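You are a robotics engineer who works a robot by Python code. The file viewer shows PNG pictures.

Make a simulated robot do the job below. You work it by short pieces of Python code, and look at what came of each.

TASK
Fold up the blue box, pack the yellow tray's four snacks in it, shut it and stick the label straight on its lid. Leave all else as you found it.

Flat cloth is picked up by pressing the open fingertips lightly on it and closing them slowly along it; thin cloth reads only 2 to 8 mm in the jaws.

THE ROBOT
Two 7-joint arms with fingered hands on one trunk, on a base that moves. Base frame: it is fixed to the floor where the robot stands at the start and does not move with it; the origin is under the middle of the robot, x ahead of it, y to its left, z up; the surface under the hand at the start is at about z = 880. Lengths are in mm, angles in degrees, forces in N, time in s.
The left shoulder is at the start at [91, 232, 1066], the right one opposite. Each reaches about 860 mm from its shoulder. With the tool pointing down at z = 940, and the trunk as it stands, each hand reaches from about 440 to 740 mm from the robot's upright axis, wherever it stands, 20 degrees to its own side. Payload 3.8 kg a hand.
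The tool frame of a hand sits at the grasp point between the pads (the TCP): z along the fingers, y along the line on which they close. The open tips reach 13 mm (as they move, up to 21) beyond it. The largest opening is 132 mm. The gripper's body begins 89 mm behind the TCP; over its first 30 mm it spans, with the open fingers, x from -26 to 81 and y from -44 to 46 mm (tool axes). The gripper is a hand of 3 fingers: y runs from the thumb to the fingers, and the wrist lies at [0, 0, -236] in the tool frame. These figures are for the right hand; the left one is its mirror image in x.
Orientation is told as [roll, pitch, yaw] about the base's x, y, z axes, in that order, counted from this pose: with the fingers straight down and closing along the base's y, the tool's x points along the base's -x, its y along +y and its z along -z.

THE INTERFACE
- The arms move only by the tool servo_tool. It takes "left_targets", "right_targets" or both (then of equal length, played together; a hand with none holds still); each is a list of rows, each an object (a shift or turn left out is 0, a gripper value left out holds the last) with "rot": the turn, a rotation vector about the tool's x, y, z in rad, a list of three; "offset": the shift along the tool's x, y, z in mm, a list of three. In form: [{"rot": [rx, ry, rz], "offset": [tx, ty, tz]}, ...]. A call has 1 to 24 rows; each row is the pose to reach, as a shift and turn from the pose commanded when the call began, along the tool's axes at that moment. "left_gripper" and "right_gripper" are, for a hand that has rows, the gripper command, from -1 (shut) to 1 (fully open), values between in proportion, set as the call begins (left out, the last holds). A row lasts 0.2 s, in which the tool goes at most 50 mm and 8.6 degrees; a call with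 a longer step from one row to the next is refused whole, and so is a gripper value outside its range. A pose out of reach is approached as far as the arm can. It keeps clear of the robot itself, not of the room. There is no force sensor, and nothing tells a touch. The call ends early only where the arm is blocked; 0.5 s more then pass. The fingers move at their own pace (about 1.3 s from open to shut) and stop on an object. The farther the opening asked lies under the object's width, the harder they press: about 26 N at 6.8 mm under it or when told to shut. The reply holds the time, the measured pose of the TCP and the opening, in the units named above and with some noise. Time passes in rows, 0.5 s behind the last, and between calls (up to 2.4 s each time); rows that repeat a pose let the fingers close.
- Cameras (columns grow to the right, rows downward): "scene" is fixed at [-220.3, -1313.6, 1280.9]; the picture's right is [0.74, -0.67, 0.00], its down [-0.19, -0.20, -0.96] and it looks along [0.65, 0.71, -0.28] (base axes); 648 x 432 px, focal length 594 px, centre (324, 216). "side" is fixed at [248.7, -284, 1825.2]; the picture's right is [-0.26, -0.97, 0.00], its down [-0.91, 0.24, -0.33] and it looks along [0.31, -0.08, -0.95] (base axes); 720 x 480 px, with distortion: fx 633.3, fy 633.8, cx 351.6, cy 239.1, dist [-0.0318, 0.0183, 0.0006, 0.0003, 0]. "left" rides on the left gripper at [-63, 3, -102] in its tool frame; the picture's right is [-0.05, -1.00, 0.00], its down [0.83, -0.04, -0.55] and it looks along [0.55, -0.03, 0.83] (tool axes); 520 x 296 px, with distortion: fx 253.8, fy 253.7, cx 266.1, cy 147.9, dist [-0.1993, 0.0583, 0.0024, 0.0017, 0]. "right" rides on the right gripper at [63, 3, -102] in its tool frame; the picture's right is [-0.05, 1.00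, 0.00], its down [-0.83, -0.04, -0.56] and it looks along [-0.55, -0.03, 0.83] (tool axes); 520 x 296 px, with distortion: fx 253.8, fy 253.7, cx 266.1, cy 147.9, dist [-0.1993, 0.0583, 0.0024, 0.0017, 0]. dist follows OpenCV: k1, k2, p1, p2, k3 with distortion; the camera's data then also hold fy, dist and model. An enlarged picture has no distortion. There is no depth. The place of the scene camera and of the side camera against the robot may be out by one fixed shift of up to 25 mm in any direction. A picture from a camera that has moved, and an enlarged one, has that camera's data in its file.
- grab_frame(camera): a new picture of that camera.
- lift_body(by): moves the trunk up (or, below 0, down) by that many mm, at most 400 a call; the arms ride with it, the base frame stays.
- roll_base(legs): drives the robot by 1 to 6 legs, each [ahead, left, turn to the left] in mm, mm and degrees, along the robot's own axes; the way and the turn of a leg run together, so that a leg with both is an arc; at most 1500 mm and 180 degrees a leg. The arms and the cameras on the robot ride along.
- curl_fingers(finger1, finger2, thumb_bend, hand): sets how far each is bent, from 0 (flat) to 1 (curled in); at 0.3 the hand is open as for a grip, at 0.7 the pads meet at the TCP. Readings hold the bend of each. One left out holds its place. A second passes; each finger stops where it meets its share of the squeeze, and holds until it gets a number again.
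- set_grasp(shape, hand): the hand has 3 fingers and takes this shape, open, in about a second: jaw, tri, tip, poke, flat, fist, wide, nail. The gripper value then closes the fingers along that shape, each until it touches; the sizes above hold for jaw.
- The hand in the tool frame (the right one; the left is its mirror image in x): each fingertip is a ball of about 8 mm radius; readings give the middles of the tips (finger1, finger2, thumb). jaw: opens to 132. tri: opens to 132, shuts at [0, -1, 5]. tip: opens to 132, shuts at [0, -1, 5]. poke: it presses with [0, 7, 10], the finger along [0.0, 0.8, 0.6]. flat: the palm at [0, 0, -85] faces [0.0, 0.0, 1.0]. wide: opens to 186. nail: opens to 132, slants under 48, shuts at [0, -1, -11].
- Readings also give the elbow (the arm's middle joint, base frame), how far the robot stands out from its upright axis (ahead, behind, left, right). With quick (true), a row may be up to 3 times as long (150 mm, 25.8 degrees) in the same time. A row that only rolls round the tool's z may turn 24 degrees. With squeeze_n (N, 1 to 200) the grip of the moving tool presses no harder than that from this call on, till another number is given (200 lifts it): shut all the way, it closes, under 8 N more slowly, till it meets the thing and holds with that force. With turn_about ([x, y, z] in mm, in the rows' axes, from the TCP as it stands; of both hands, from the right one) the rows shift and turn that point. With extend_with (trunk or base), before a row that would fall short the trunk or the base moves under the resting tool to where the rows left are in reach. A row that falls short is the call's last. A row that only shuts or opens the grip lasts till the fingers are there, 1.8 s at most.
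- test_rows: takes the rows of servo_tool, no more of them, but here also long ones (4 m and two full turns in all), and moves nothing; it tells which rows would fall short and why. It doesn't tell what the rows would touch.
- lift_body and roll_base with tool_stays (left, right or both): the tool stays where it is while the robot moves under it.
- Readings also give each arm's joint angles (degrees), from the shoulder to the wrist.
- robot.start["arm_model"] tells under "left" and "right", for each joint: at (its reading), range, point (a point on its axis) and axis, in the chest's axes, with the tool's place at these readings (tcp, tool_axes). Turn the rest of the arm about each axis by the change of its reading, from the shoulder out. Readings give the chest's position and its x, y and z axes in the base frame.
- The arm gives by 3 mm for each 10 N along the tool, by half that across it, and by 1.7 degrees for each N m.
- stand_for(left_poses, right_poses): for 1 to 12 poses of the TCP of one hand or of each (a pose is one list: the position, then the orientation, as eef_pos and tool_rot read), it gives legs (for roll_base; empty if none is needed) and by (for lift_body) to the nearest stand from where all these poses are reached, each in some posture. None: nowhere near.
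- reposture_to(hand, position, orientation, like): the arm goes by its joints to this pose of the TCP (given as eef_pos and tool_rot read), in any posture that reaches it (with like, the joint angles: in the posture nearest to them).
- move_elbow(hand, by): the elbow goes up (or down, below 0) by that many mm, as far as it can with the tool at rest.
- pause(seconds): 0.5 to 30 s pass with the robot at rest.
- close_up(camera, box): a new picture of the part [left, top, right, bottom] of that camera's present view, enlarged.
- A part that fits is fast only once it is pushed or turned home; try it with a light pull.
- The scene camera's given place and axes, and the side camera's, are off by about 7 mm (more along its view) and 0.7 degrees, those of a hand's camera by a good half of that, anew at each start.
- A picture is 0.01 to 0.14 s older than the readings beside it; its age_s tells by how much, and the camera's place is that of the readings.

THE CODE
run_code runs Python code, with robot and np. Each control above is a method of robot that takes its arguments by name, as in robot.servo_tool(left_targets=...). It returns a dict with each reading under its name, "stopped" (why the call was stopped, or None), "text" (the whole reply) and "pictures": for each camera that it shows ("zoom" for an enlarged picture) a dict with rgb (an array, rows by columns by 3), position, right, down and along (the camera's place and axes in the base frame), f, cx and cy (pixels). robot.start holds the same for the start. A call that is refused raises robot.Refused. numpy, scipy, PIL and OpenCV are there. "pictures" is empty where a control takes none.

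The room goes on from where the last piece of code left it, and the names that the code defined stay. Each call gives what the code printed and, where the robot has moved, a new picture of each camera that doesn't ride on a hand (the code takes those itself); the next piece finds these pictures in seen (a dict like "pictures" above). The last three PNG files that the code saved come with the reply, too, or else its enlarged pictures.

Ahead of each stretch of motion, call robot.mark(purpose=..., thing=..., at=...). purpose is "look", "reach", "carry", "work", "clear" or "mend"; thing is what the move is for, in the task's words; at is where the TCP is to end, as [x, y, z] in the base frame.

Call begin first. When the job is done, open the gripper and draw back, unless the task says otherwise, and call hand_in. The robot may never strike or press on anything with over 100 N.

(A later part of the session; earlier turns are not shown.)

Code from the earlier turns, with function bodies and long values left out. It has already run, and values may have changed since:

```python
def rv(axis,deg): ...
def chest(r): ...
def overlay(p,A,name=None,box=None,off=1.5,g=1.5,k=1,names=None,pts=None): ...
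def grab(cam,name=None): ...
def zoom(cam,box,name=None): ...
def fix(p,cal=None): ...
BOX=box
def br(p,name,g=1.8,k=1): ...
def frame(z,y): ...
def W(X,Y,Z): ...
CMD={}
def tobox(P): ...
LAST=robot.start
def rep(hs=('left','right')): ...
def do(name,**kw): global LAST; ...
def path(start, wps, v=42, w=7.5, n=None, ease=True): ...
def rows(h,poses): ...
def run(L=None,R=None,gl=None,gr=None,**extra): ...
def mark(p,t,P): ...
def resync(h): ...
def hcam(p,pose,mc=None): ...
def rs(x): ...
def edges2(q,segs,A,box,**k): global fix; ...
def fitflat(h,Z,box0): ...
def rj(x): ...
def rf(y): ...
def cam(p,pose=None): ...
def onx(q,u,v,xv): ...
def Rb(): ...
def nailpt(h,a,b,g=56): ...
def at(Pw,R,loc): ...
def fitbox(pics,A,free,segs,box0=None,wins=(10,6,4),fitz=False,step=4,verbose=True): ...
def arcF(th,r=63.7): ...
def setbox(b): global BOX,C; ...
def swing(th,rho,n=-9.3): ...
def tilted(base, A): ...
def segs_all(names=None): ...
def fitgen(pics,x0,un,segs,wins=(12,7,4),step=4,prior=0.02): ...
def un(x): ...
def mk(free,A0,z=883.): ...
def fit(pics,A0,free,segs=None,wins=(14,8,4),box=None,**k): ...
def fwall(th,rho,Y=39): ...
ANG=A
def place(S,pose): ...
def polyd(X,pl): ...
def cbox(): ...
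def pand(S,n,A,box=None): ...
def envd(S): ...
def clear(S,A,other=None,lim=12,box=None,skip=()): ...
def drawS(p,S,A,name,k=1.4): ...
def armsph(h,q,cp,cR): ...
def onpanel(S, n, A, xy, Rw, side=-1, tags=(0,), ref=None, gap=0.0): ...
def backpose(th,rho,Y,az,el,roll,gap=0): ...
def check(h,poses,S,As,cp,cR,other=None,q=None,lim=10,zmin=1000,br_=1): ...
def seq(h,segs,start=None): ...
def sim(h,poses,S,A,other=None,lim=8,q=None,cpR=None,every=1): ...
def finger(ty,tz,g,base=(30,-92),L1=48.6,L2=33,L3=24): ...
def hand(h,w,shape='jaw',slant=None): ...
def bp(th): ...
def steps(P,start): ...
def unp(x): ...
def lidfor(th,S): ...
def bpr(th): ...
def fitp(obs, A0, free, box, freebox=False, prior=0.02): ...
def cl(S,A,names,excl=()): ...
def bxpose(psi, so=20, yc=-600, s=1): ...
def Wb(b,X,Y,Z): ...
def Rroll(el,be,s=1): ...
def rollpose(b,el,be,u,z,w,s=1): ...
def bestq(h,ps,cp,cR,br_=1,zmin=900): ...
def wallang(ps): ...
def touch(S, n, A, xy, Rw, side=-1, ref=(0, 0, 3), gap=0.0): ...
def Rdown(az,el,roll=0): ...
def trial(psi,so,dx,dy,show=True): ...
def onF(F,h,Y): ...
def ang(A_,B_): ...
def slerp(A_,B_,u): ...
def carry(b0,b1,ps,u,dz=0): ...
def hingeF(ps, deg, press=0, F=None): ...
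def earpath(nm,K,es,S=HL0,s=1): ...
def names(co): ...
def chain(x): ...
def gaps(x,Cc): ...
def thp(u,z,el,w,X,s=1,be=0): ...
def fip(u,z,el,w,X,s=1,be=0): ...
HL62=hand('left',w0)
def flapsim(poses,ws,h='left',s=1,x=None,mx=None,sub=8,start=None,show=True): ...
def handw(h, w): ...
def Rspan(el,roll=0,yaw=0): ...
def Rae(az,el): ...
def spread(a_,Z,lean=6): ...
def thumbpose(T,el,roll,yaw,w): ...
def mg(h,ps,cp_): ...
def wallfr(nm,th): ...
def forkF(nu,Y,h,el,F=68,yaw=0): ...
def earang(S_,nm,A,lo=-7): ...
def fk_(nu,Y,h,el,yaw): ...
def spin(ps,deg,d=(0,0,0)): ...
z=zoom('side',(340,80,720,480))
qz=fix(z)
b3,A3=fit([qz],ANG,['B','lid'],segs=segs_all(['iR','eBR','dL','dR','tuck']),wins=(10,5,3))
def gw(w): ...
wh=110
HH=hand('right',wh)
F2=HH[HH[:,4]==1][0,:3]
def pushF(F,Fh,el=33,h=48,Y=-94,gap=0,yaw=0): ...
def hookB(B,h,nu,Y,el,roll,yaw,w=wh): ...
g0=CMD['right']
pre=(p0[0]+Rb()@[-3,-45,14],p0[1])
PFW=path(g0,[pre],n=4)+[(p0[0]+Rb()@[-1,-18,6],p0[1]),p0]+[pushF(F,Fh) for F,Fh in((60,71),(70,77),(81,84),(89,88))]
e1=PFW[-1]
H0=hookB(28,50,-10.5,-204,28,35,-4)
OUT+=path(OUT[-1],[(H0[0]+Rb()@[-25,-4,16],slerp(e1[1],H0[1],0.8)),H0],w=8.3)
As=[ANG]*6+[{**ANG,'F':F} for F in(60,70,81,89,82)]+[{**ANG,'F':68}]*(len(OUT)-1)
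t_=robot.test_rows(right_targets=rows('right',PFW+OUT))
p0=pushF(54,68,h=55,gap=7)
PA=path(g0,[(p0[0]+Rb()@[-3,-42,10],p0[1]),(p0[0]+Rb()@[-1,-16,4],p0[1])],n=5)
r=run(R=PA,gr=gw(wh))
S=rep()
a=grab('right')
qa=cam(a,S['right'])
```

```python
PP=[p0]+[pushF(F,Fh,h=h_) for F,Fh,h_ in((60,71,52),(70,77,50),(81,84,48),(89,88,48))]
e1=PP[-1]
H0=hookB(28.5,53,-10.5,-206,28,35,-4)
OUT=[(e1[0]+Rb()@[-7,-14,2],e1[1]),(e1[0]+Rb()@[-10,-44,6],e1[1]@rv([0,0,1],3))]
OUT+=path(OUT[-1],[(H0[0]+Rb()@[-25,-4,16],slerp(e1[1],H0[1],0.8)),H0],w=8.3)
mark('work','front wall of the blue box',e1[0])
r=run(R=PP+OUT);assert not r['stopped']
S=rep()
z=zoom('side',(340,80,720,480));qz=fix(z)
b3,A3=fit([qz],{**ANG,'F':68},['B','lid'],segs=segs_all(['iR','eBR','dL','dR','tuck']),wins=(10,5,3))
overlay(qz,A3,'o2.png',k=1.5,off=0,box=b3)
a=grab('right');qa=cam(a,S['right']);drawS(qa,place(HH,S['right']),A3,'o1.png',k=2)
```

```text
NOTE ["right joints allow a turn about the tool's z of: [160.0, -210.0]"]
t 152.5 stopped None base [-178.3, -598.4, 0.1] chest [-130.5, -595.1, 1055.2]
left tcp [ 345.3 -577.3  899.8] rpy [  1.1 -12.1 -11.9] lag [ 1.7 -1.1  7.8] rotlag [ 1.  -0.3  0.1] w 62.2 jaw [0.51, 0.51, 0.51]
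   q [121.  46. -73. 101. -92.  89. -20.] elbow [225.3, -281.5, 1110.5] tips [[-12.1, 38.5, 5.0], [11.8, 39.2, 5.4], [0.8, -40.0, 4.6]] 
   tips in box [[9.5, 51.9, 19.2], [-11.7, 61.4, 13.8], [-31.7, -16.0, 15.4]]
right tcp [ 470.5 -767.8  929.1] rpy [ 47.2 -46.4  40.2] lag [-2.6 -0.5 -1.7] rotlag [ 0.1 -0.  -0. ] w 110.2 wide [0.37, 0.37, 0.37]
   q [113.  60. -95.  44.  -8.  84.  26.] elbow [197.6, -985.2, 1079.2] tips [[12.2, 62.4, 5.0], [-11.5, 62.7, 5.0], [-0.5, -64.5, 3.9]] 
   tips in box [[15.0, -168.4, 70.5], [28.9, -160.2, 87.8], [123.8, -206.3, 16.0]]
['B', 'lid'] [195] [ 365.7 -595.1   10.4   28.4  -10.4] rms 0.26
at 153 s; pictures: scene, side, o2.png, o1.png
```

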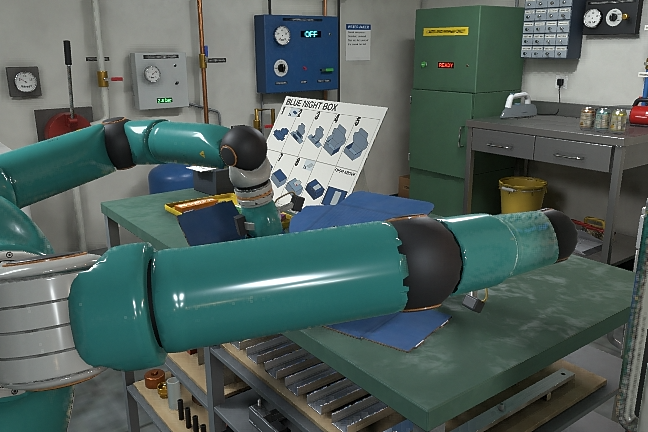

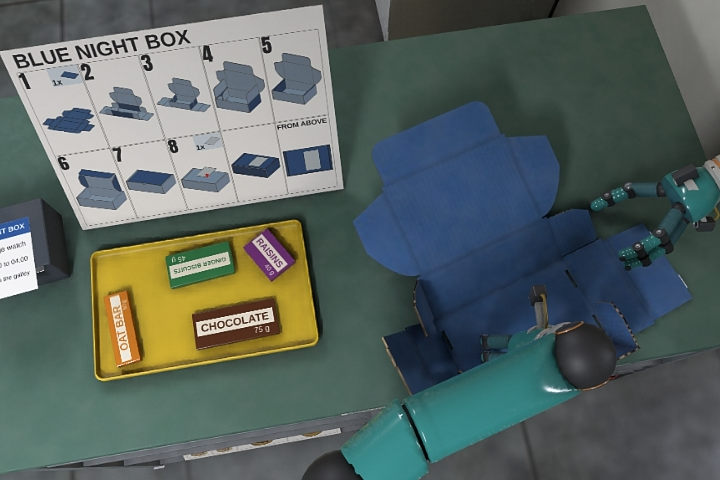

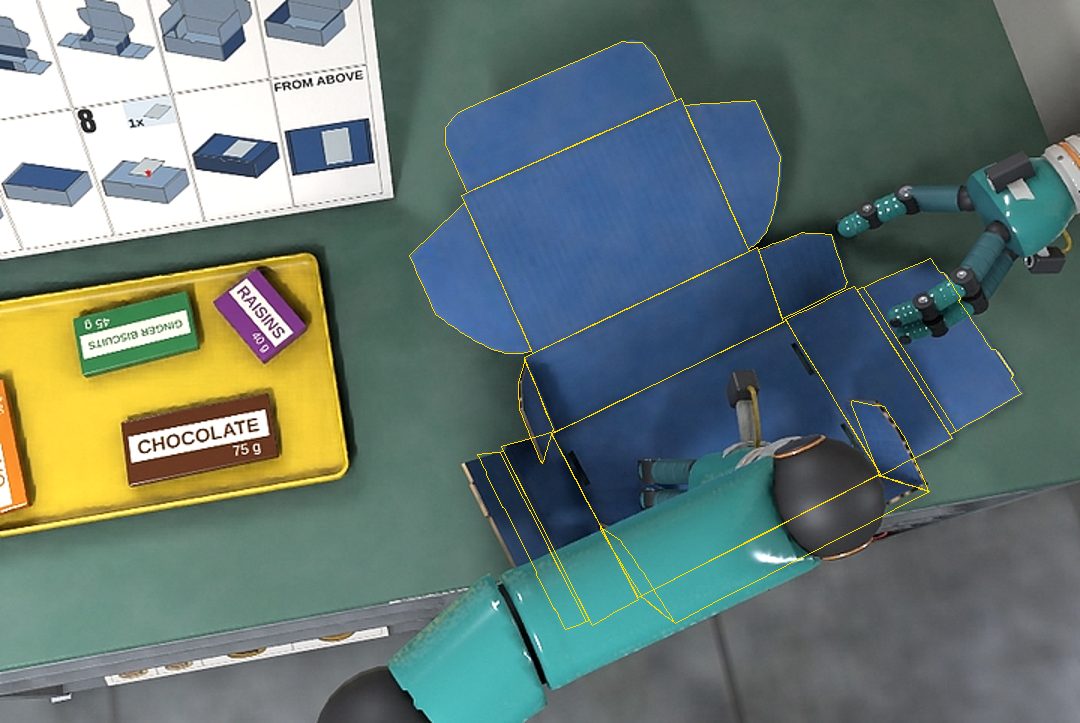

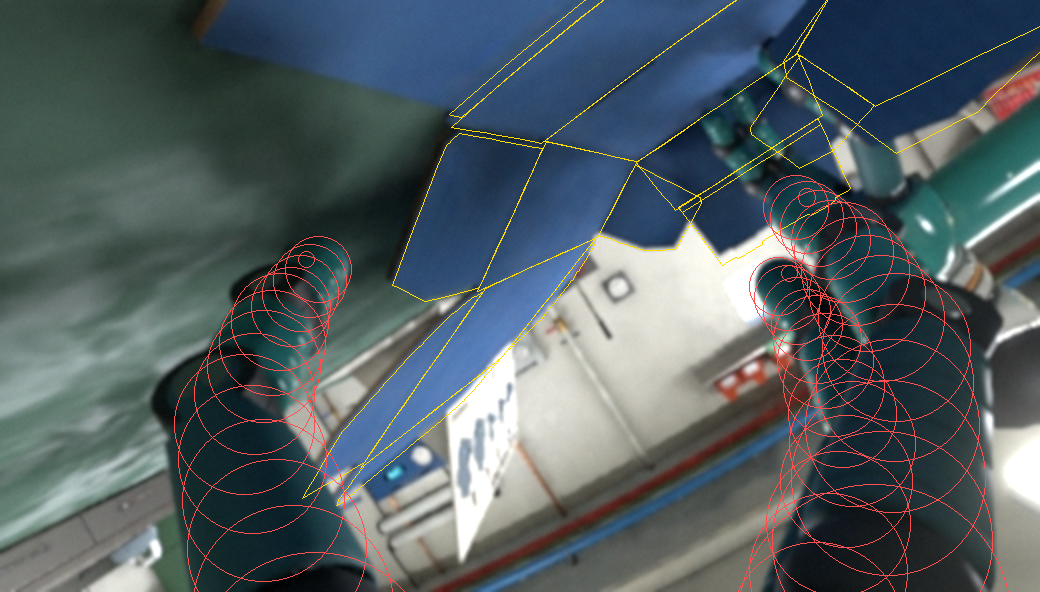

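```python
setbox(b3);ANG.update(F=68,B=28.4)
def hk(B,rho,e,el,roll,yaw,w=wh,h=49):
    # thumb tip against the outer face of the ear at angle e (rho<0: under the wall itself)
    t=np.radians(e);return hookB(B,h,rho*np.sin(t)-10.6*np.cos(t),-113-rho*np.cos(t)-10.6*np.sin(t),el,roll,yaw,w)
K1=[(28.4,74,0,28,35,-4),(28.4,60,3,28,35,-3),(29,57,18,28,33,-1),(31,50,32,28,31,2),(33,32,33,28,30,5),(35,14,32,28,29,8),(38,0,10,28,28,10),(42,-9,0,29,26,12)]
K2=[(52,-9,0,29,21,16),(63,-9,0,30,15,19),(75,-9,0,31,10,20)]
K3=[(75,-9,0,32,8,19,125),(75,-9,0,32,6,18,143),(75,-9,0,33,4,17,161),(75,-9,0,33,2,16,178),(75,-9,0,33,1,15,184)]
K4=[(82,-9,0,33,-1,10,184),(87,-8,0,33,-3,5,184),(88,-7,0,33,-3,0,184)]
KK=K1+K2+K3+K4;PH=[hk(*k) for k in KK];ws=[k[6] if len(k)>6 else wh for k in KK]
Ss=[handw('right',w) if w>132 else hand('right',w) for w in ws]
As=[]
for k,p,S_ in zip(KK,PH,Ss):
    A_={**ANG,'B':k[0]};St=place(S_[np.isin(S_[:,4],(2,4))],p)
    e_=next((e_ for e_ in np.arange(100,-3,-1.) if pand(St,'eBR',{**A_,'eBR':e_}).min()<0),-3)+1;As.append({**A_,'eBR':e_})
print([a_['eBR'] for a_ in As]);print(steps(PH,CMD['right']))
cp,cR=chest(LAST)
sim('right',PH,Ss,As,other=place(HL62,CMD['left']),lim=9)
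print(clear(place(HL62,CMD['left']),{**ANG,'B':91,'F':91,'eBL':88,'eFL':88},lim=20))
t_=robot.test_rows(right_targets=rows('right',PH));print(t_['text'].split('\n')[0])
```

```text
[np.float64(-1.0), np.float64(7.0), np.float64(20.0), np.float64(32.0), np.float64(33.0), np.float64(30.0), np.float64(26.0), np.float64(101.0), np.float64(75.0), np.float64(8.0), -2, np.float64(17.0), np.float64(85.0), np.float64(101.0), np.float64(101.0), np.float64(101.0), np.float64(101.0), np.float64(101.0), np.float64(101.0)]
[(19, np.float64(0.0)), (13, np.float64(1.0)), (15, np.float64(3.4)), (13, np.float64(4.3)), (14, np.float64(3.6)), (15, np.float64(3.6)), (15, np.float64(2.6)), (9, np.float64(3.6)), (10, np.float64(7.8)), (10, np.float64(8.0)), (10, np.float64(5.7)), (8, np.float64(2.0)), (10, np.float64(1.7)), (11, np.float64(2.0)), (12, np.float64(1.7)), (5, np.float64(1.0)), (9, np.float64(4.3)), (7, np.float64(4.3)), (8, np.float64(5.0))]
r 0 [  71. -170.   50.] [112  61 -90  50 -13  80  30]  eBR:th 0.5, eBR:thumb 2.0, table:th 6.9
r 1 [  69. -157.   53.] [111  61 -85  52 -16  80  32]  eBR:th 4.7, eBR:thumb 0.5
r 2 [  60. -157.   64.] [110  61 -82  53 -19  82  31]  eBR:th 2.5, eBR:thumb 1.1
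r 3 [  52. -151.   73.] [110  61 -79  52 -21  85  30]  eBR:th 0.5, eBR:thumb 0.9
r 4 [  54. -139.   65.] [110  57 -78  48 -23  88  28]  eBR:th 0.5, eBR:thumb 1.1
r 5 [  58. -128.   58.] [110  52 -77  42 -24  92  24]  B:th 8.9, eBR:th 0.0, eBR:thumb 0.5
r 6 [  62. -114.   52.] [110  48 -77  37 -25  95  22]  B:th 0.5, B:thumb 1.1, eBR:th 0.6, eBR:thumb 0.4
r 7 [  59. -106.   53.] [111  47 -77  36 -26  96  20]  B:th 0.5, B:thumb -2.6, eBR:th 4.2, eBR:thumb -1.1, dR:thumb 6.1
r 8 [  53. -113.   56.] [112  43 -77  28 -27 104  11]  B:th 0.5, B:thumb -1.0, eFR:f1 3.4, eBR:th 4.7, eBR:thumb 0.0, dR:thumb 4.1
r 9 [  46. -120.   57.] [113  42 -78  24 -28 108   2]  B:th 0.5, B:thumb 0.2, eFR:f2 4.6, eBR:th 4.4, eBR:thumb 0.2, dR:thumb 3.9
r 10 [  37. -124.   58.] [113  45 -78  32 -28 106  -2]  B:th 0.5, B:thumb 1.0, eFR:f2 6.5, eBR:th 4.2, eBR:thumb 1.3, dR:thumb 6.0
r 11 [  30. -125.   57.] [112  50 -78  41 -28 101  -1]  B:th 0.5, B:thumb 0.0, eBR:th 4.6, eBR:thumb 0.3, dR:thumb 4.0
r 12 [  20. -126.   54.] [111  54 -78  48 -28  97  -1]  B:th 0.5, B:thumb -1.3, eBR:th 4.5, eBR:thumb 0.0, dR:thumb 4.4
r 13 [  10. -124.   49.] [110  58 -78  56 -28  92  -1]  B:th 0.5, B:thumb -2.6, eBR:th 4.2, eBR:thumb -1.1, dR:thumb 5.5
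r 14 [   0. -121.   43.] [108  60 -77  62 -28  89  -2]  B:th 0.5, B:thumb -3.8, eBR:th 4.2, eBR:thumb -2.3, dR:thumb 6.7
r 15 [  -3. -119.   41.] [107  62 -76  65 -29  86  -1]  B:th 0.5, B:thumb -4.3, eBR:th 4.2, eBR:thumb -2.9, dR:thumb 7.2
r 16 [  -9. -112.   40.] [105  66 -75  73 -29  79   1]  B:th 0.5, B:thumb -4.5, eBR:th 4.2, eBR:thumb -3.2, dR:thumb 6.7
r 17 [ -14. -106.   39.] [103  69 -73  80 -30  71   4]  F:fing 8.9, B:th 0.5, B:thumb -4.7, eBR:th 3.6, eBR:thumb -3.3, dR:thumb 6.6
r 18 [-14. -98.  39.] [102  72 -72  86 -32  64   9]  F:fing -0.4, B:th 0.5, B:thumb -5.1, eFR:fing -1.2, eBR:th 3.1, eBR:thumb -3.9, dR:thumb 6.7
floor:f2 -5.2, floor:fing -0.3, F:thumb 10.7, table:f2 -2.2, table:fing 2.7
every row is in reach
at 153 s; pictures: scene, side
```

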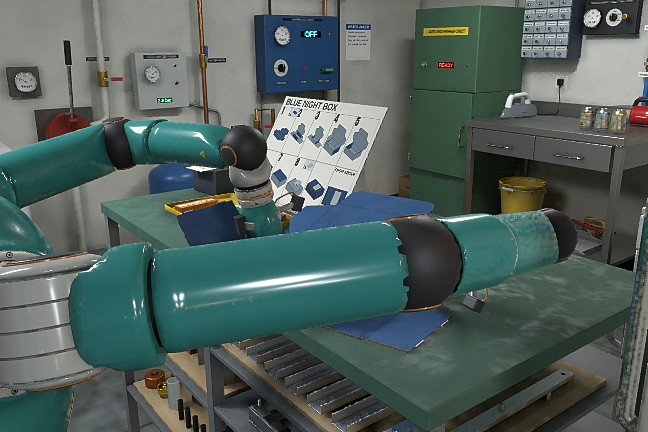

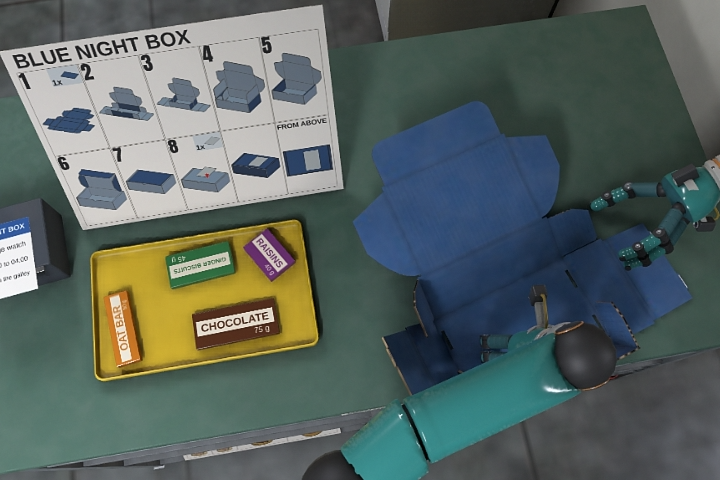

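```python
def HW(w): return handw('right',w) if w>132 else hand('right',w)
def hk2(B,dep,el,roll,yaw,w=wh,h=45):
    S_=HW(w);return touch(S_[np.isin(S_[:,4],(2,4))],'B',{**ANG,'B':B},(74+h,-113+dep),Rspan(el,roll,yaw),ref=S_[S_[:,4]==2][0,:3])
K1=[(28.4,74,0,28,35,-4),(28.4,60,3,28,35,-3),(29,57,18,28,34,-1),(31,50,32,28,33,1),(33,32,33,28,32,3),(35,14,32,28,32,5),(38,0,10,28,32,7)]
PH1=[hk(*k,h=h_) for k,h_ in zip(K1,(50,49,48,47,46,46,46))]
K2=[(43,8,28,32,9),(53,9,29,31,11),(64,9,29,28,13),(75,9,30,24,15)]
K3=[(75,9,30,19,16,125),(75,9,31,14,16,143),(75,9,31,9,16,161),(75,8,32,5,15,178),(75,8,32,2,14,184)]
K4=[(83,7,33,0,9,184),(88,6,33,-2,5,184),(88,5,33,-3,1,184)]
PH2=[hk2(*k) for k in K2];PH3=[hk2(*k) for k in K3];PH4=[hk2(*k) for k in K4]
KK=K1+K2+K3+K4;PH=PH1+PH2+PH3+PH4;ws=[wh]*11+[k[5] for k in K3+K4]
As=[{**ANG,'B':k[0],'eBR':60} for k in KK]
print(steps(PH,CMD['right']))
sim('right',PH[6:],[HW(w) for w in ws[6:]],As[6:],other=place(HL62,CMD['left']),lim=9)
print(tobox(place(HW(184),PH[-1])[HW(184)[:,4]<=2][::2,:3]).round())
for w in(170,164,160,156,152):
    S_=HW(w);ps=at(W(0,-105,42),Rspan(33),(0,0,S_[S_[:,4]==0][0,2]));print(w,tobox(ps[0]).round(),clear(place(S_,ps),{**ANG,'B':89,'F':89,'eBR':60},lim=6))
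```

```text
[(19, np.float64(0.0)), (13, np.float64(1.0)), (16, np.float64(2.6)), (14, np.float64(2.6)), (15, np.float64(2.6)), (16, np.float64(2.0)), (15, np.float64(2.0)), (8, np.float64(2.0)), (9, np.float64(2.8)), (11, np.float64(4.3)), (10, np.float64(5.4)), (9, np.float64(5.6)), (10, np.float64(5.1)), (12, np.float64(5.0)), (12, np.float64(3.7)), (6, np.float64(2.6)), (9, np.float64(4.4)), (6, np.float64(3.4)), (5, np.float64(3.6))]
r 0 [  61. -109.   53.] [114  52 -89  45 -14  87  25]  B:th 0.5, B:thumb 1.0, eBR:th 1.1, eBR:thumb 0.7
r 1 [  60. -101.   54.] [113  50 -86  43 -18  89  26]  B:th 2.9, B:thumb 0.0, eBR:th 6.7, eBR:thumb 0.5
r 2 [  55. -102.   61.] [113  50 -83  43 -20  91  25]  B:th 2.1, B:thumb 0.0, eBR:th 6.5, eBR:thumb 0.7, dR:thumb 8.9
r 3 [  46. -106.   65.] [113  51 -81  44 -22  94  22]  B:th 0.7, B:thumb 0.0, eFR:f1 6.2, eFR:fing 6.6, eBR:th 5.2, eBR:thumb 0.7, dR:thumb 7.9
r 4 [  37. -110.   67.] [112  52 -80  45 -24  95  18]  B:th 0.0, B:thumb 0.1, eFR:f1 -5.0, eFR:fing -1.2, eBR:th 4.7, eBR:thumb 1.5, dR:thumb 8.0
r 5 [  29. -115.   64.] [111  53 -78  47 -25  95  13]  B:th 0.7, B:thumb 0.0, eFR:f1 1.8, eFR:fing 6.1, eBR:th 5.3, eBR:thumb 0.7, dR:thumb 6.7
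r 6 [  20. -117.   59.] [110  55 -77  52 -26  93   9]  B:th 2.2, B:thumb 0.0, eFR:f2 0.2, eFR:fing 4.9, eBR:th 6.5, eBR:thumb 0.7, dR:thumb 7.5
r 7 [  11. -118.   51.] [109  58 -76  56 -27  91   5]  B:th 3.2, B:thumb 0.0, eFR:f2 9.0, eBR:th 7.5, eBR:thumb 0.6, dR:thumb 8.9
r 8 [   2. -117.   43.] [107  60 -76  62 -28  88   2]  B:th 4.4, B:thumb 0.0, eBR:th 8.0, eBR:thumb 0.5
r 9 [  -0. -117.   37.] [106  61 -75  64 -29  86   0]  B:th 4.8, B:thumb 0.0, eBR:th 8.3, eBR:thumb 0.2
r 10 [  -7. -111.   37.] [105  66 -74  73 -30  78   3]  B:th 4.8, B:thumb 0.0, eBR:th 7.8, eBR:thumb 0.4
r 11 [ -11. -107.   36.] [103  69 -72  79 -31  72   5]  F:f2 8.2, F:fing 7.3, B:th 4.7, B:thumb 0.0, eFR:f2 8.9, eFR:fing 7.2, eBR:th 7.2, eBR:thumb 0.3
r 12 [ -10. -102.   35.] [101  70 -71  84 -32  66   8]  F:f2 7.4, F:fing 1.2, B:th 5.0, B:thumb 0.0, eFR:f2 9.0, eFR:fing 1.7, eBR:th 7.1, eBR:thumb 0.2
[[-109. -123.   27.]
 [-110. -110.   47.]
 [  91. -108.   46.]]
170 [   0. -100.   39.] F:fing -1.5, B:thumb 3.3, eFR:fing -1.4, eBR:thumb 2.8
164 [   0. -102.   40.] F:f2 5.8, F:fing -3.2, B:th 5.8, B:thumb 1.3, eFR:fing -2.7, eBR:thumb 1.4
160 [   0. -103.   41.] F:f2 3.8, F:fing -4.1, B:th 3.9, B:thumb -0.4, eFR:f1 5.7, eFR:fing -3.9, eBR:thumb 0.1
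156 [   0. -104.   41.] F:f2 1.8, F:fing -4.8, B:th 1.9, B:thumb -2.0, eFR:f1 3.7, eFR:fing -5.1, eBR:th 5.4, eBR:thumb -1.6
152 [   0. -105.   42.] F:f2 -0.2, F:fing -5.9, B:th -0.1, B:thumb -3.6, eFR:f1 1.7, eFR:fing -6.0, eBR:th 3.7, eBR:thumb -3.3
at 153 s; pictures: none, as the robot has not moved
```

```python
K2=[(43,8,28,33,9),(53,9,29,34,11),(64,9,29,35,13),(75,9,30,35,15)]
K3=[(75,9,30,30,16,125),(75,9,31,23,17,143),(75,9,31,16,17,161),(75,8,32,9,16,178),(75,8,32,3,14,184)]
PH2=[hk2(*k) for k in K2];PH3=[hk2(*k) for k in K3]
ws=[wh]*4+[k[5] for k in K3]
sim('right',PH2+PH3,[HW(w) for w in ws],[{**ANG,'B':k[0],'eBR':60} for k in K2+K3],other=place(HL62,CMD['left']),lim=8)
t_=robot.test_rows(right_targets=rows('right',PH1+PH2+PH3));print(t_['text'].split('\n')[0]);assert 'every row is in reach' in t_['text']
mark('work','back wall of the blue box',PH2[-1][0])
r=run(R=PH1+PH2);assert not r['stopped']
S=rep()
A={**ANG,'B':75,'eBR':20}
z=zoom('side',(340,120,720,480));qz=fix(z);overlay(qz,A,'o2.png',k=1.6,off=0)
a=grab('right');qa=cam(a,S['right']);overlay(qa,A,'o1.png',k=2,off=0)
```

```text
r 0 [  61. -101.   55.] [114  50 -89  43 -15  89  25]  B:th 2.9, B:thumb 0.0, eBR:th 6.7, eBR:thumb 0.5
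r 1 [  56. -101.   63.] [114  50 -86  42 -18  91  28]  B:th 2.1, B:thumb 0.0, eBR:th 6.5, eBR:thumb 0.7
r 2 [  49. -102.   71.] [114  50 -84  42 -20  94  29]  B:th 0.7, B:thumb 0.0, eBR:th 5.2, eBR:thumb 0.7, dR:thumb 7.6
r 3 [  41. -103.   76.] [114  51 -82  44 -22  95  29]  B:th -0.0, B:thumb 0.1, eBR:th 4.7, eBR:thumb 1.5, dR:thumb 7.4
r 4 [  33. -107.   75.] [113  52 -80  46 -24  95  25]  B:th 0.7, B:thumb 0.0, eBR:th 5.3, eBR:thumb 0.7, dR:thumb 4.7
r 5 [  22. -111.   69.] [112  54 -79  50 -26  95  18]  B:th 2.0, B:thumb 0.0, eFR:f1 2.3, eFR:fing 7.1, eBR:th 6.4, eBR:thumb 0.7, dR:thumb 5.2
r 6 [  12. -114.   61.] [110  57 -77  55 -27  92  12]  B:th 3.2, B:thumb 0.0, eBR:th 7.4, eBR:thumb 0.5, dR:thumb 7.3
r 7 [   2. -115.   49.] [108  60 -76  61 -28  89   6]  B:th 4.3, B:thumb 0.0, eBR:th 7.9, eBR:thumb 0.3
r 8 [  -1. -116.   39.] [106  61 -74  65 -29  86   1]  B:th 4.9, B:thumb 0.0, eBR:thumb 0.2
every row is in reach
NOTE ["right joints allow a turn about the tool's z of: [160.0, -210.0]"]
t 155.2 stopped None base [-178.3, -598.4, 0.1] chest [-130.4, -595.0, 1055.1]
left tcp [ 345.2 -577.   899.8] rpy [  1.1 -12.  -11.9] lag [ 1.6 -0.8  7.8] rotlag [ 1.1 -0.2  0.1] w 62.2 jaw [0.51, 0.51, 0.51]
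   q [121.  46. -73. 101. -92.  89. -20.] elbow [225.3, -281.5, 1110.5] tips [[-12.1, 38.5, 5.0], [12.0, 38.9, 5.4], [0.8, -40.0, 4.6]] 
   tips in box [[9.5, 52.4, 19.1], [-12.1, 61.7, 13.8], [-31.8, -15.5, 15.4]]
right tcp [ 423.2 -690.   953.6] rpy [ 44.7 -45.   60.8] lag [-1.7 -0.7 -1.5] rotlag [-0.2  0.  -0.2] w 110.4 wide [0.37, 0.37, 0.36]
   q [118.  51. -94.  44. -14.  94.  26.] elbow [219.4, -940.6, 1096.6] tips [[12.2, 62.4, 5.0], [-11.5, 62.7, 5.0], [0.0, -66.4, 3.3]] 
   tips in box [[-21.3, -101.8, 94.5], [-10.8, -88.9, 111.4], [96.0, -105.7, 39.9]]
at 155 s; pictures: scene, side, o2.png, o1.png
```

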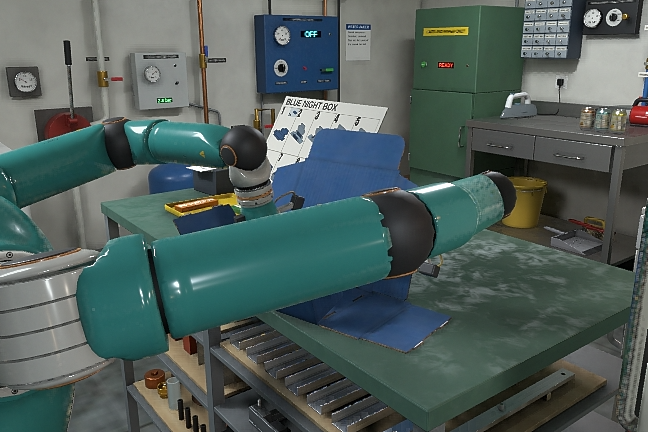

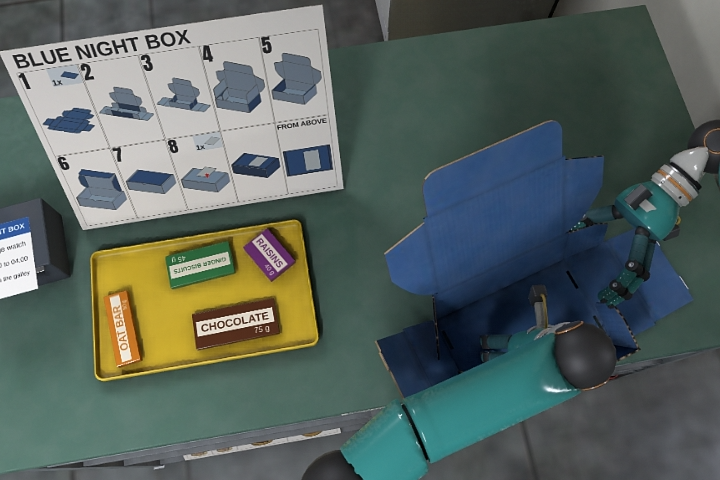

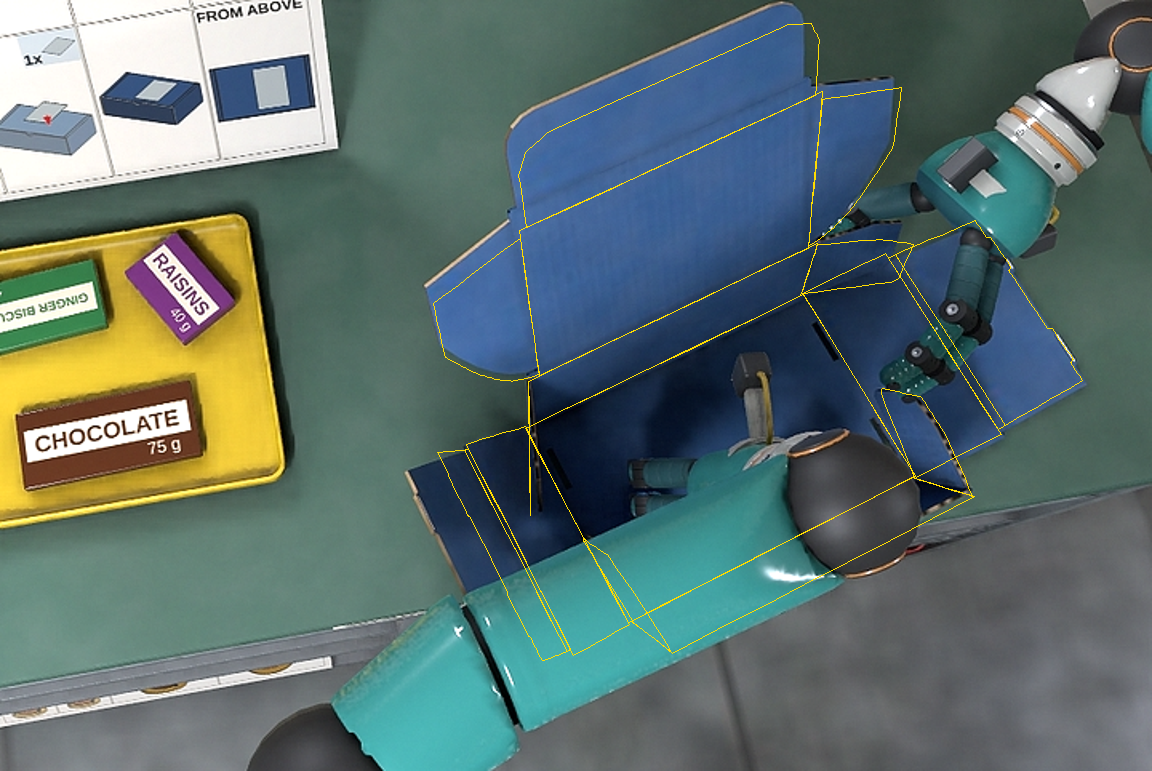

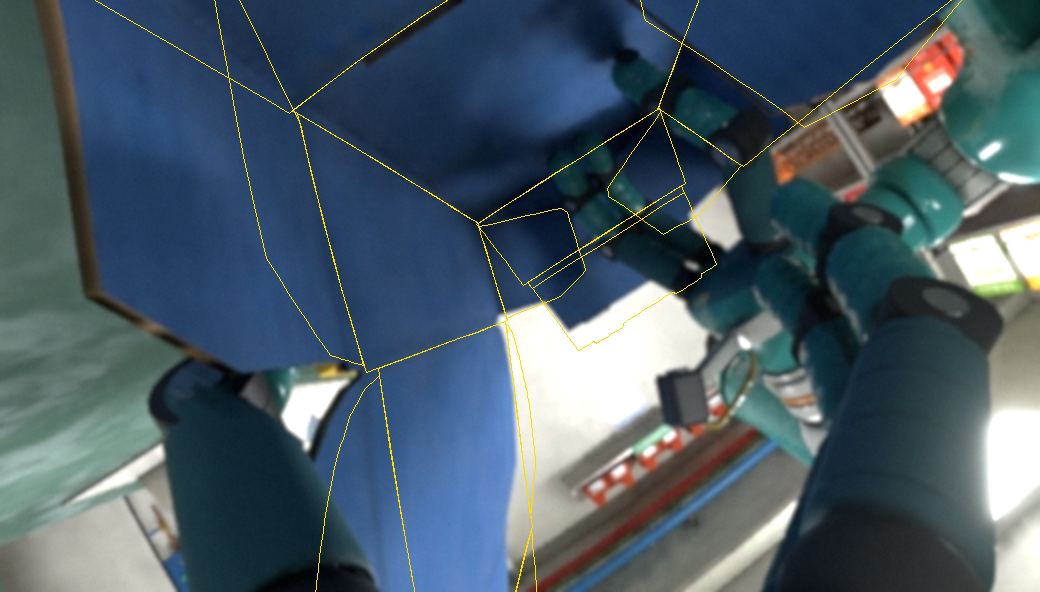

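```python
K3=[(75,10,30,31,16,125),(75,10,31,25,17,143),(75,10,31,18,18,161),(76,9,32,11,17,178),(76,9,32,5,14,184)]
PH3=[hk2(*k) for k in K3];PH4=[hk2(82,8,33,1,10,184),hk2(86,7,33,-2,6,184)]
print(steps(PH3+PH4,CMD['right']))
mark('reach','front and back wall of the blue box',PH4[-1][0])
r=run(R=PH3+PH4,gr=132);assert not r['stopped']
S=rep(('right',))
A={**ANG,'B':85,'eBR':40}
z=zoom('side',(340,120,720,480));qz=fix(z);overlay(qz,A,'o2.png',k=1.6,off=0)
a=grab('right');qa=cam(a,S['right']);overlay(qa,A,'o1.png',k=2,off=0)
```

```text
[(8, np.float64(4.6)), (12, np.float64(6.6)), (14, np.float64(7.6)), (15, np.float64(6.6)), (10, np.float64(5.1)), (6, np.float64(4.0)), (5, np.float64(3.5))]
NOTE ["right joints allow a turn about the tool's z of: [200.0, -190.0]"]
t 157.1 stopped None base [-178.3, -598.4, 0.1] chest [-132.2, -595.5, 1053.9]
right tcp [ 377.9 -704.2  921.4] rpy [ -6.5 -56.2 112.4] lag [ 1.1 -1.5  6.9] rotlag [-0.  -2.  -0.6] w 185.4 wide [0.04, 0.02, 0.0]
   q [114.  70. -90.  79. -21.  69.  -4.] elbow [166.6, -1030.5, 1102.3] tips [[12.6, 100.2, -12.1], [-11.4, 102.2, -13.1], [-0.1, -102.1, -16.6]] 
   tips in box [[-105.0, -137.8, 32.3], [-109.7, -125.8, 52.7], [94.4, -111.6, 58.1]]
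at 157 s; pictures: scene, side, o2.png, o1.png
```

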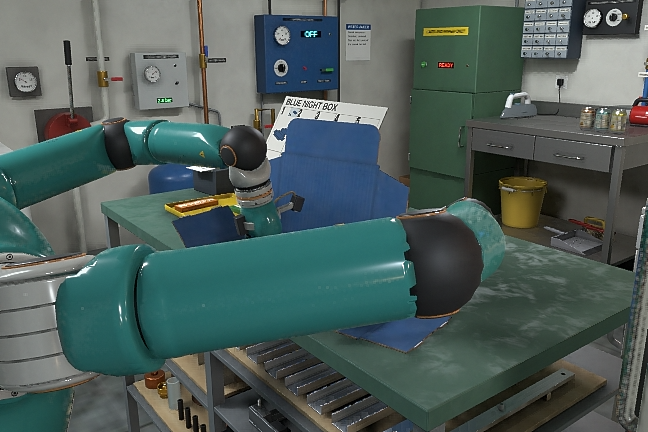

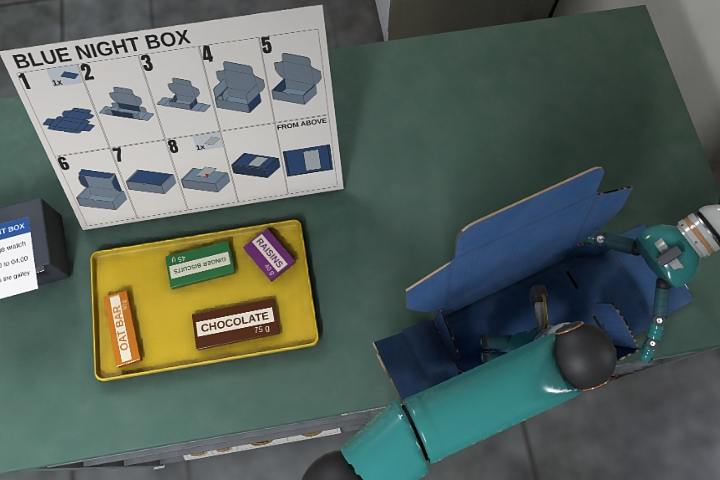

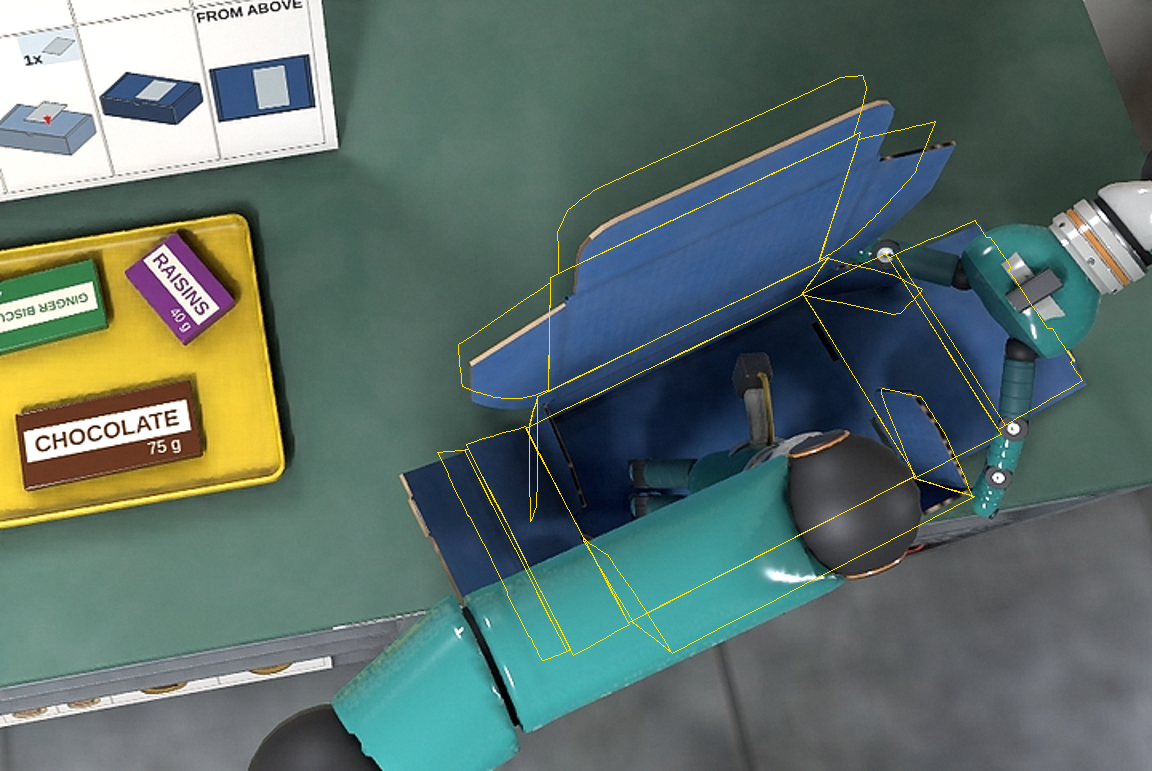

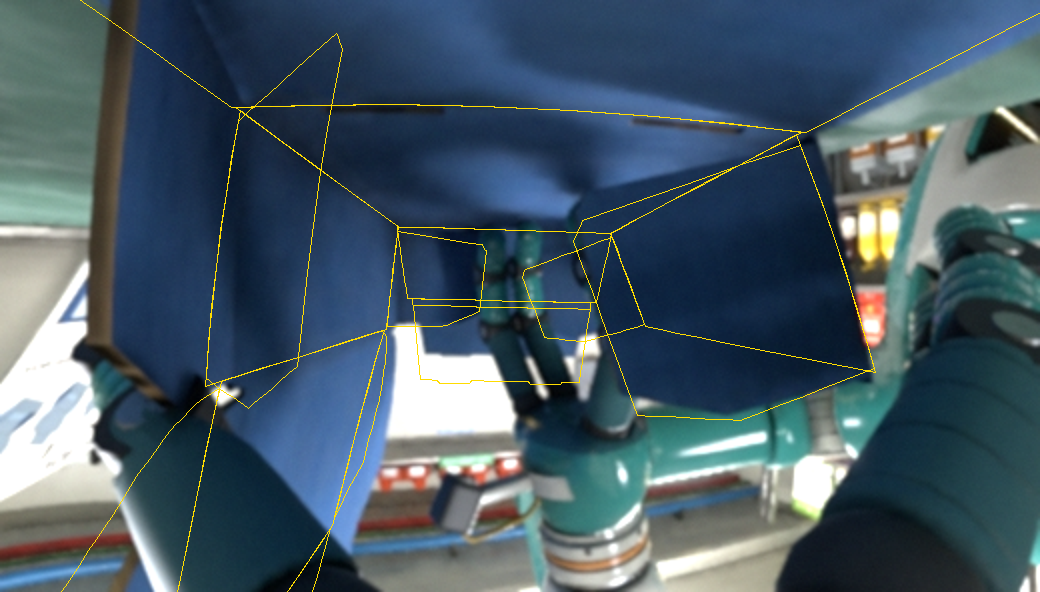

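```python
obs=[(qa,2,'eBR',(127,-182.5),(97,343)),(qa,2,'eBR',(139.5,-157),(165,400)),(qa,2,'B',(145,-113),(222,388)),(qz,1.6,'dL',(261,166),(472,362)),(qz,1.6,'dR',(261,-166),(954,143)),(qz,1.6,'eBL',(127,182.5),(583,500))]
b4,A4=fitp(obs,{**ANG,'B':91,'eBR':15,'eBL':88},['B','lid','eBR','eBL'],BOX)
A4.update(oL=30,F=68)
gm=S['right'];gm=(gm[0]+[0.8,0,1.2],gm[1]);H186=handw('right',188)
print(clear(place(H186,gm),A4,lim=15))
T0=tobox(place(H186,gm)[H186[:,4]==2][0,:3]);print(T0)
def spanpose(w,T,el,roll,yaw): S_=HW(w);return at(W(*T),Rspan(el,roll,yaw),S_[S_[:,4]==2][0,:3])
for w,T,el,roll,yaw,F in((188,(94,-111,57),33,-3,6,68),(188,(92,-108,56),33,-3,2,68),(188,(90,-106,55),33,-3,0,68),(188,(88,-105,55),33,-3,0,68),(172,(88,-105,54),33,-3,0,80),(160,(86,-105,53),33,-3,1,89),(156,(85,-105,53),33,-3,1,90)):
    ps=spanpose(w,T,el,roll,yaw);S_=place(HW(w),ps);print(w,tobox(ps[0]).round(),tobox(S_[S_[:,4]<=1][::2,:3]).round().tolist(),clear(S_,{**A4,'F':F,'eBR':30},lim=6))
```

```text
res [[-0.1, 1.9], [0.1, 1.9], [0.1, 0.1], [-0.9, 3.1], [-1.8, -1.5], [1.1, 2.4]]
{'B': 88.8, 'F': 68.0, 'lid': -8.5, 'eFL': 82.0, 'eFR': 89.5, 'eBL': 87.9, 'eBR': 16.6, 'tuck': -2.0, 'oL': 44.0, 'sL': 12.0, 'iL': 12.0} [ 365.7 -595.1  883. ] 10.4
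F:f2 9.1, F:fing 9.9, B:th 10.2, B:thumb 5.9, lid:thumb 12.4, eFR:f2 9.0, eFR:fing 9.2, eBR:th 10.5, eBR:thumb -3.3, dR:thumb 1.8
[  95.5 -110.    58.1]
188 [  -9. -112.   45.] [[-107.0, -144.0, 37.0], [-110.0, -131.0, 58.0]] B:thumb 5.4, eBR:thumb 0.9, dR:thumb 3.4
188 [ -11. -102.   44.] [[-111.0, -127.0, 36.0], [-113.0, -114.0, 57.0]] F:fing 2.6, B:thumb 1.5, eFR:fing 2.4, eBR:thumb -4.6, dR:thumb 2.0
188 [-12. -97.  43.] [[-114.0, -118.0, 35.0], [-115.0, -104.0, 56.0]] F:fing -1.7, B:th 4.7, B:thumb -1.4, eFR:fing -1.5, eBR:thumb -7.9, dR:thumb 2.1
188 [-14. -96.  43.] [[-116.0, -117.0, 35.0], [-117.0, -103.0, 56.0]] F:fing -1.2, B:th 2.7, B:thumb -3.5, eFR:fing -1.2, eBR:th 5.9, eBR:thumb -9.3, dR:thumb 1.8
172 [  -6. -101.   46.] [[-100.0, -116.0, 35.0], [-101.0, -103.0, 55.0]] F:fing -0.5, B:th 2.8, B:thumb -2.4, eFR:fing -0.9, eBR:th 5.9, eBR:thumb -6.9, dR:thumb 2.1
160 [  -3. -106.   47.] [[-90.0, -119.0, 35.0], [-91.0, -106.0, 55.0]] F:fing 2.4, B:th 0.8, B:thumb -3.3, eFR:fing 2.8, eBR:th 4.4, eBR:thumb -5.9, dR:thumb 2.8
156 [  -2. -107.   48.] [[-87.0, -119.0, 35.0], [-88.0, -106.0, 55.0]] F:f1 4.7, F:fing 0.7, B:th -0.2, B:thumb -4.0, eFR:f1 5.5, eFR:fing 1.6, eBR:th 3.7, eBR:thumb -5.7, dR:thumb 2.8
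at 157 s; pictures: none, as the robot has not moved
```

```python
P1=[spanpose(188,(94,-111,54),33,-3,6),spanpose(188,(93,-109,53),33,-3,2),(W(-9,-99,42),Rspan(33,-3,0.5)),(W(-4,-100,43),Rspan(33,-3,0.5))]
P2=[(W(-2,-103,44),Rspan(33,-3,0.5)),(W(0,-105,45),Rspan(33,-3,0.5))]
print(steps(P1+P2,CMD['right']))
mark('work','front and back wall of the blue box',P2[-1][0])
r=run(R=P1);assert not r['stopped']
S=rep(('right',))
r=run(R=P2,gr=gw(159));assert not r['stopped']
S=rep()
A={**A4,'B':89,'F':89,'eBR':30}
z=zoom('side',(340,120,720,480));qz=fix(z);overlay(qz,A,'o2.png',k=1.6,off=0)
a=grab('right');qa=cam(a,S['right']);overlay(qa,A,'o1.png',k=2,off=0)
```

```text
[(8, np.float64(1.0)), (9, np.float64(4.0)), (5, np.float64(1.5)), (5, np.float64(0.0)), (4, np.float64(0.0)), (3, np.float64(0.0))]
NOTE ["right joints allow a turn about the tool's z of: [200.0, -190.0]"]
t 158.4 stopped None base [-178.3, -598.4, 0.1] chest [-131.7, -595.5, 1053.4]
right tcp [ 379.7 -696.2  922.4] rpy [ -6.  -56.6 107.4] lag [-0.2 -2.   0.4] rotlag [-0.  -0.8 -0.2] w 185.4 wide [0.04, 0.02, 0.0]
   q [116.  72. -92.  84. -19.  62.  -1.] elbow [163.2, -1037.6, 1106.0] tips [[12.6, 100.2, -12.1], [-11.4, 102.2, -13.1], [0.2, -103.9, -16.7]] 
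   tips in box [[-103.8, -122.4, 33.7], [-107.4, -110.2, 54.2], [99.0, -112.5, 58.4]]
NOTE ["right joints allow a turn about the tool's z of: [200.0, -190.0]"]
t 159.3 stopped None base [-178.2, -598.4, 0.1] chest [-131.7, -595.4, 1053.4]
left tcp [ 345.2 -576.9  899.8] rpy [  1.1 -12.  -11.9] lag [ 1.6 -0.7  7.8] rotlag [ 1.1 -0.2  0.1] w 61.7 jaw [0.51, 0.51, 0.51]
   q [121.  46. -73. 101. -92.  89. -20.] elbow [227.2, -281.2, 1110.3] tips [[-12.1, 38.5, 5.0], [12.0, 38.9, 5.4], [0.8, -40.0, 4.6]] 
   tips in box [[9.5, 52.5, 19.1], [-12.0, 61.8, 13.8], [-31.8, -15.4, 15.4]]
right tcp [ 384.  -700.3  923.9] rpy [ -5.7 -56.8 107.3] lag [-0.8 -1.9 -0.1] rotlag [ 0.1 -0.6 -0.1] w 173.9 wide [0.15, 0.09, 0.0]
   q [116.  71. -92.  81. -19.  64.  -1.] elbow [164.7, -1034.0, 1109.3] tips [[12.8, 90.0, -3.9], [-12.1, 96.2, -7.6], [-0.1, -95.9, -11.6]] 
   tips in box [[-90.1, -120.3, 31.4], [-97.9, -110.1, 53.9], [94.6, -113.0, 56.5]]
at 160 s; pictures: scene, side, o2.png, o1.png
```

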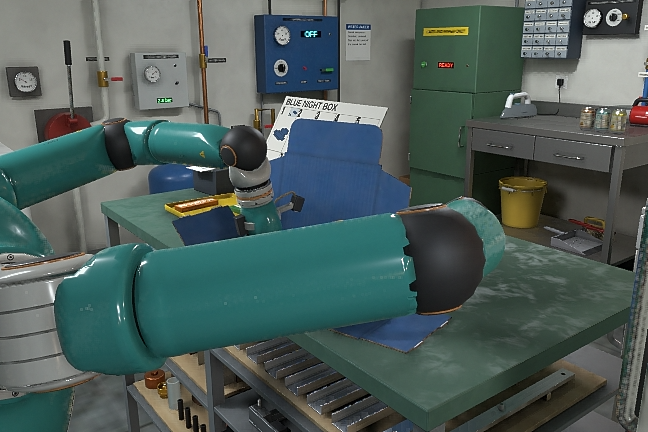

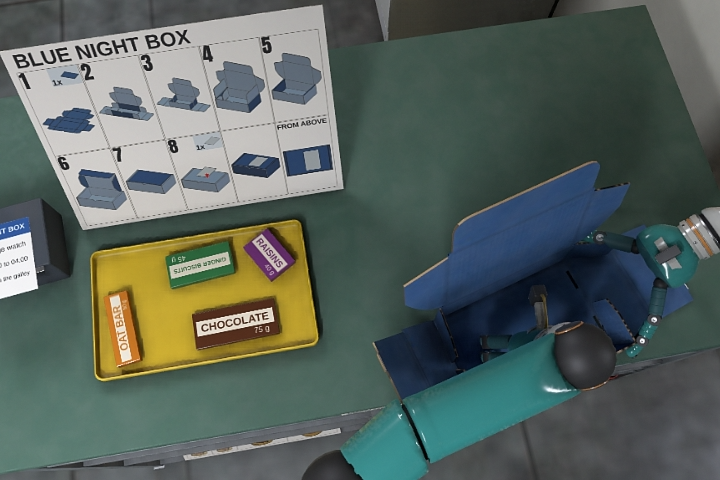

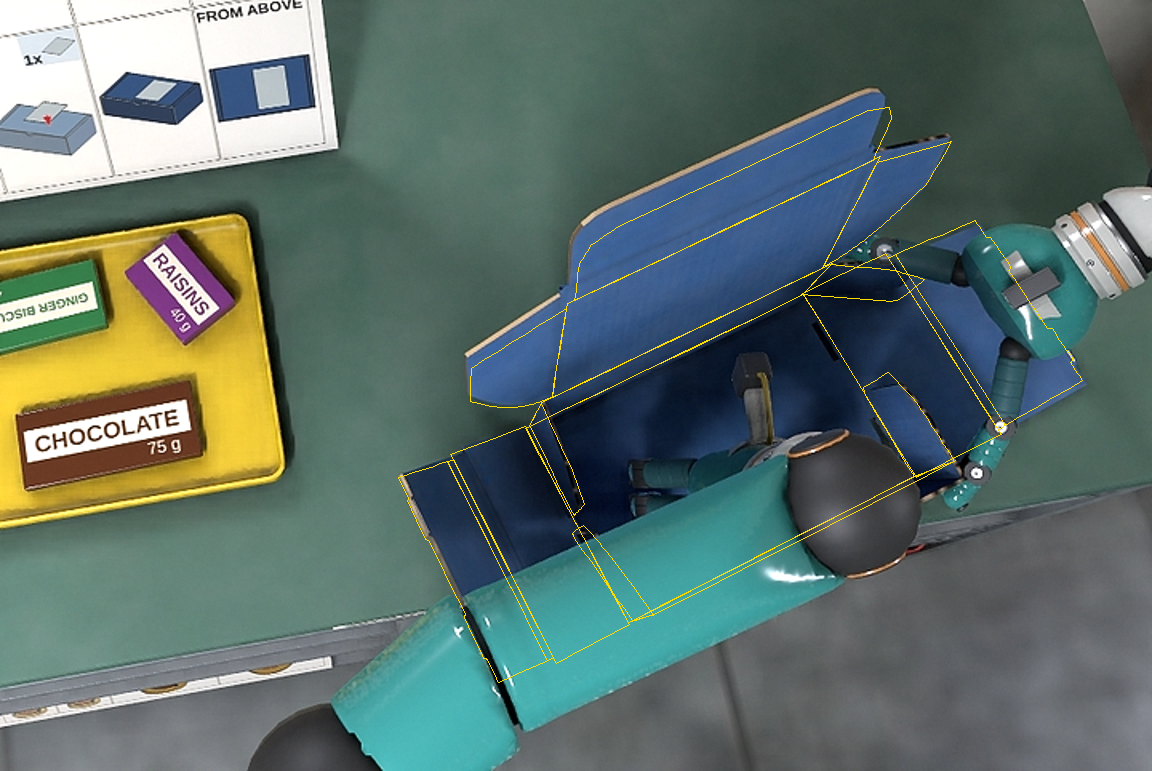

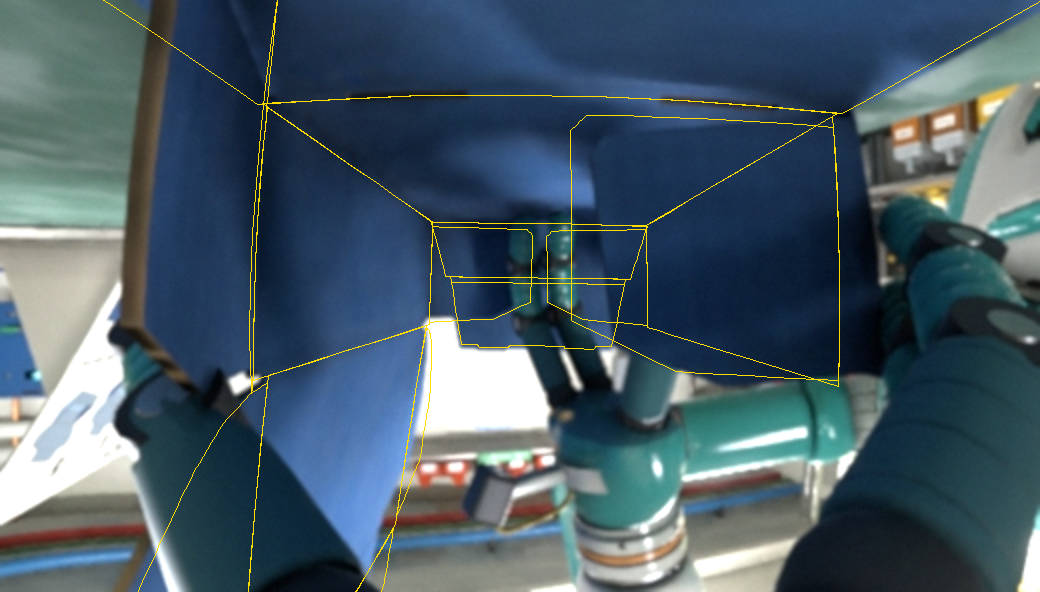

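```python
a=grab('right');print({k:v for k,v in a['r'].items() if k not in('pictures','text')})
qa=cam(a,S['right']);overlay(qa,A,'o1.png',k=2,off=0)
z=zoom('side',(540,200,720,400));qz=fix(z);br(qz,'o2.png',1.6,1.5)
```

```text
{'stopped': None, 'taken': ''}
at 160 s; pictures: o1.png, o2.png
```

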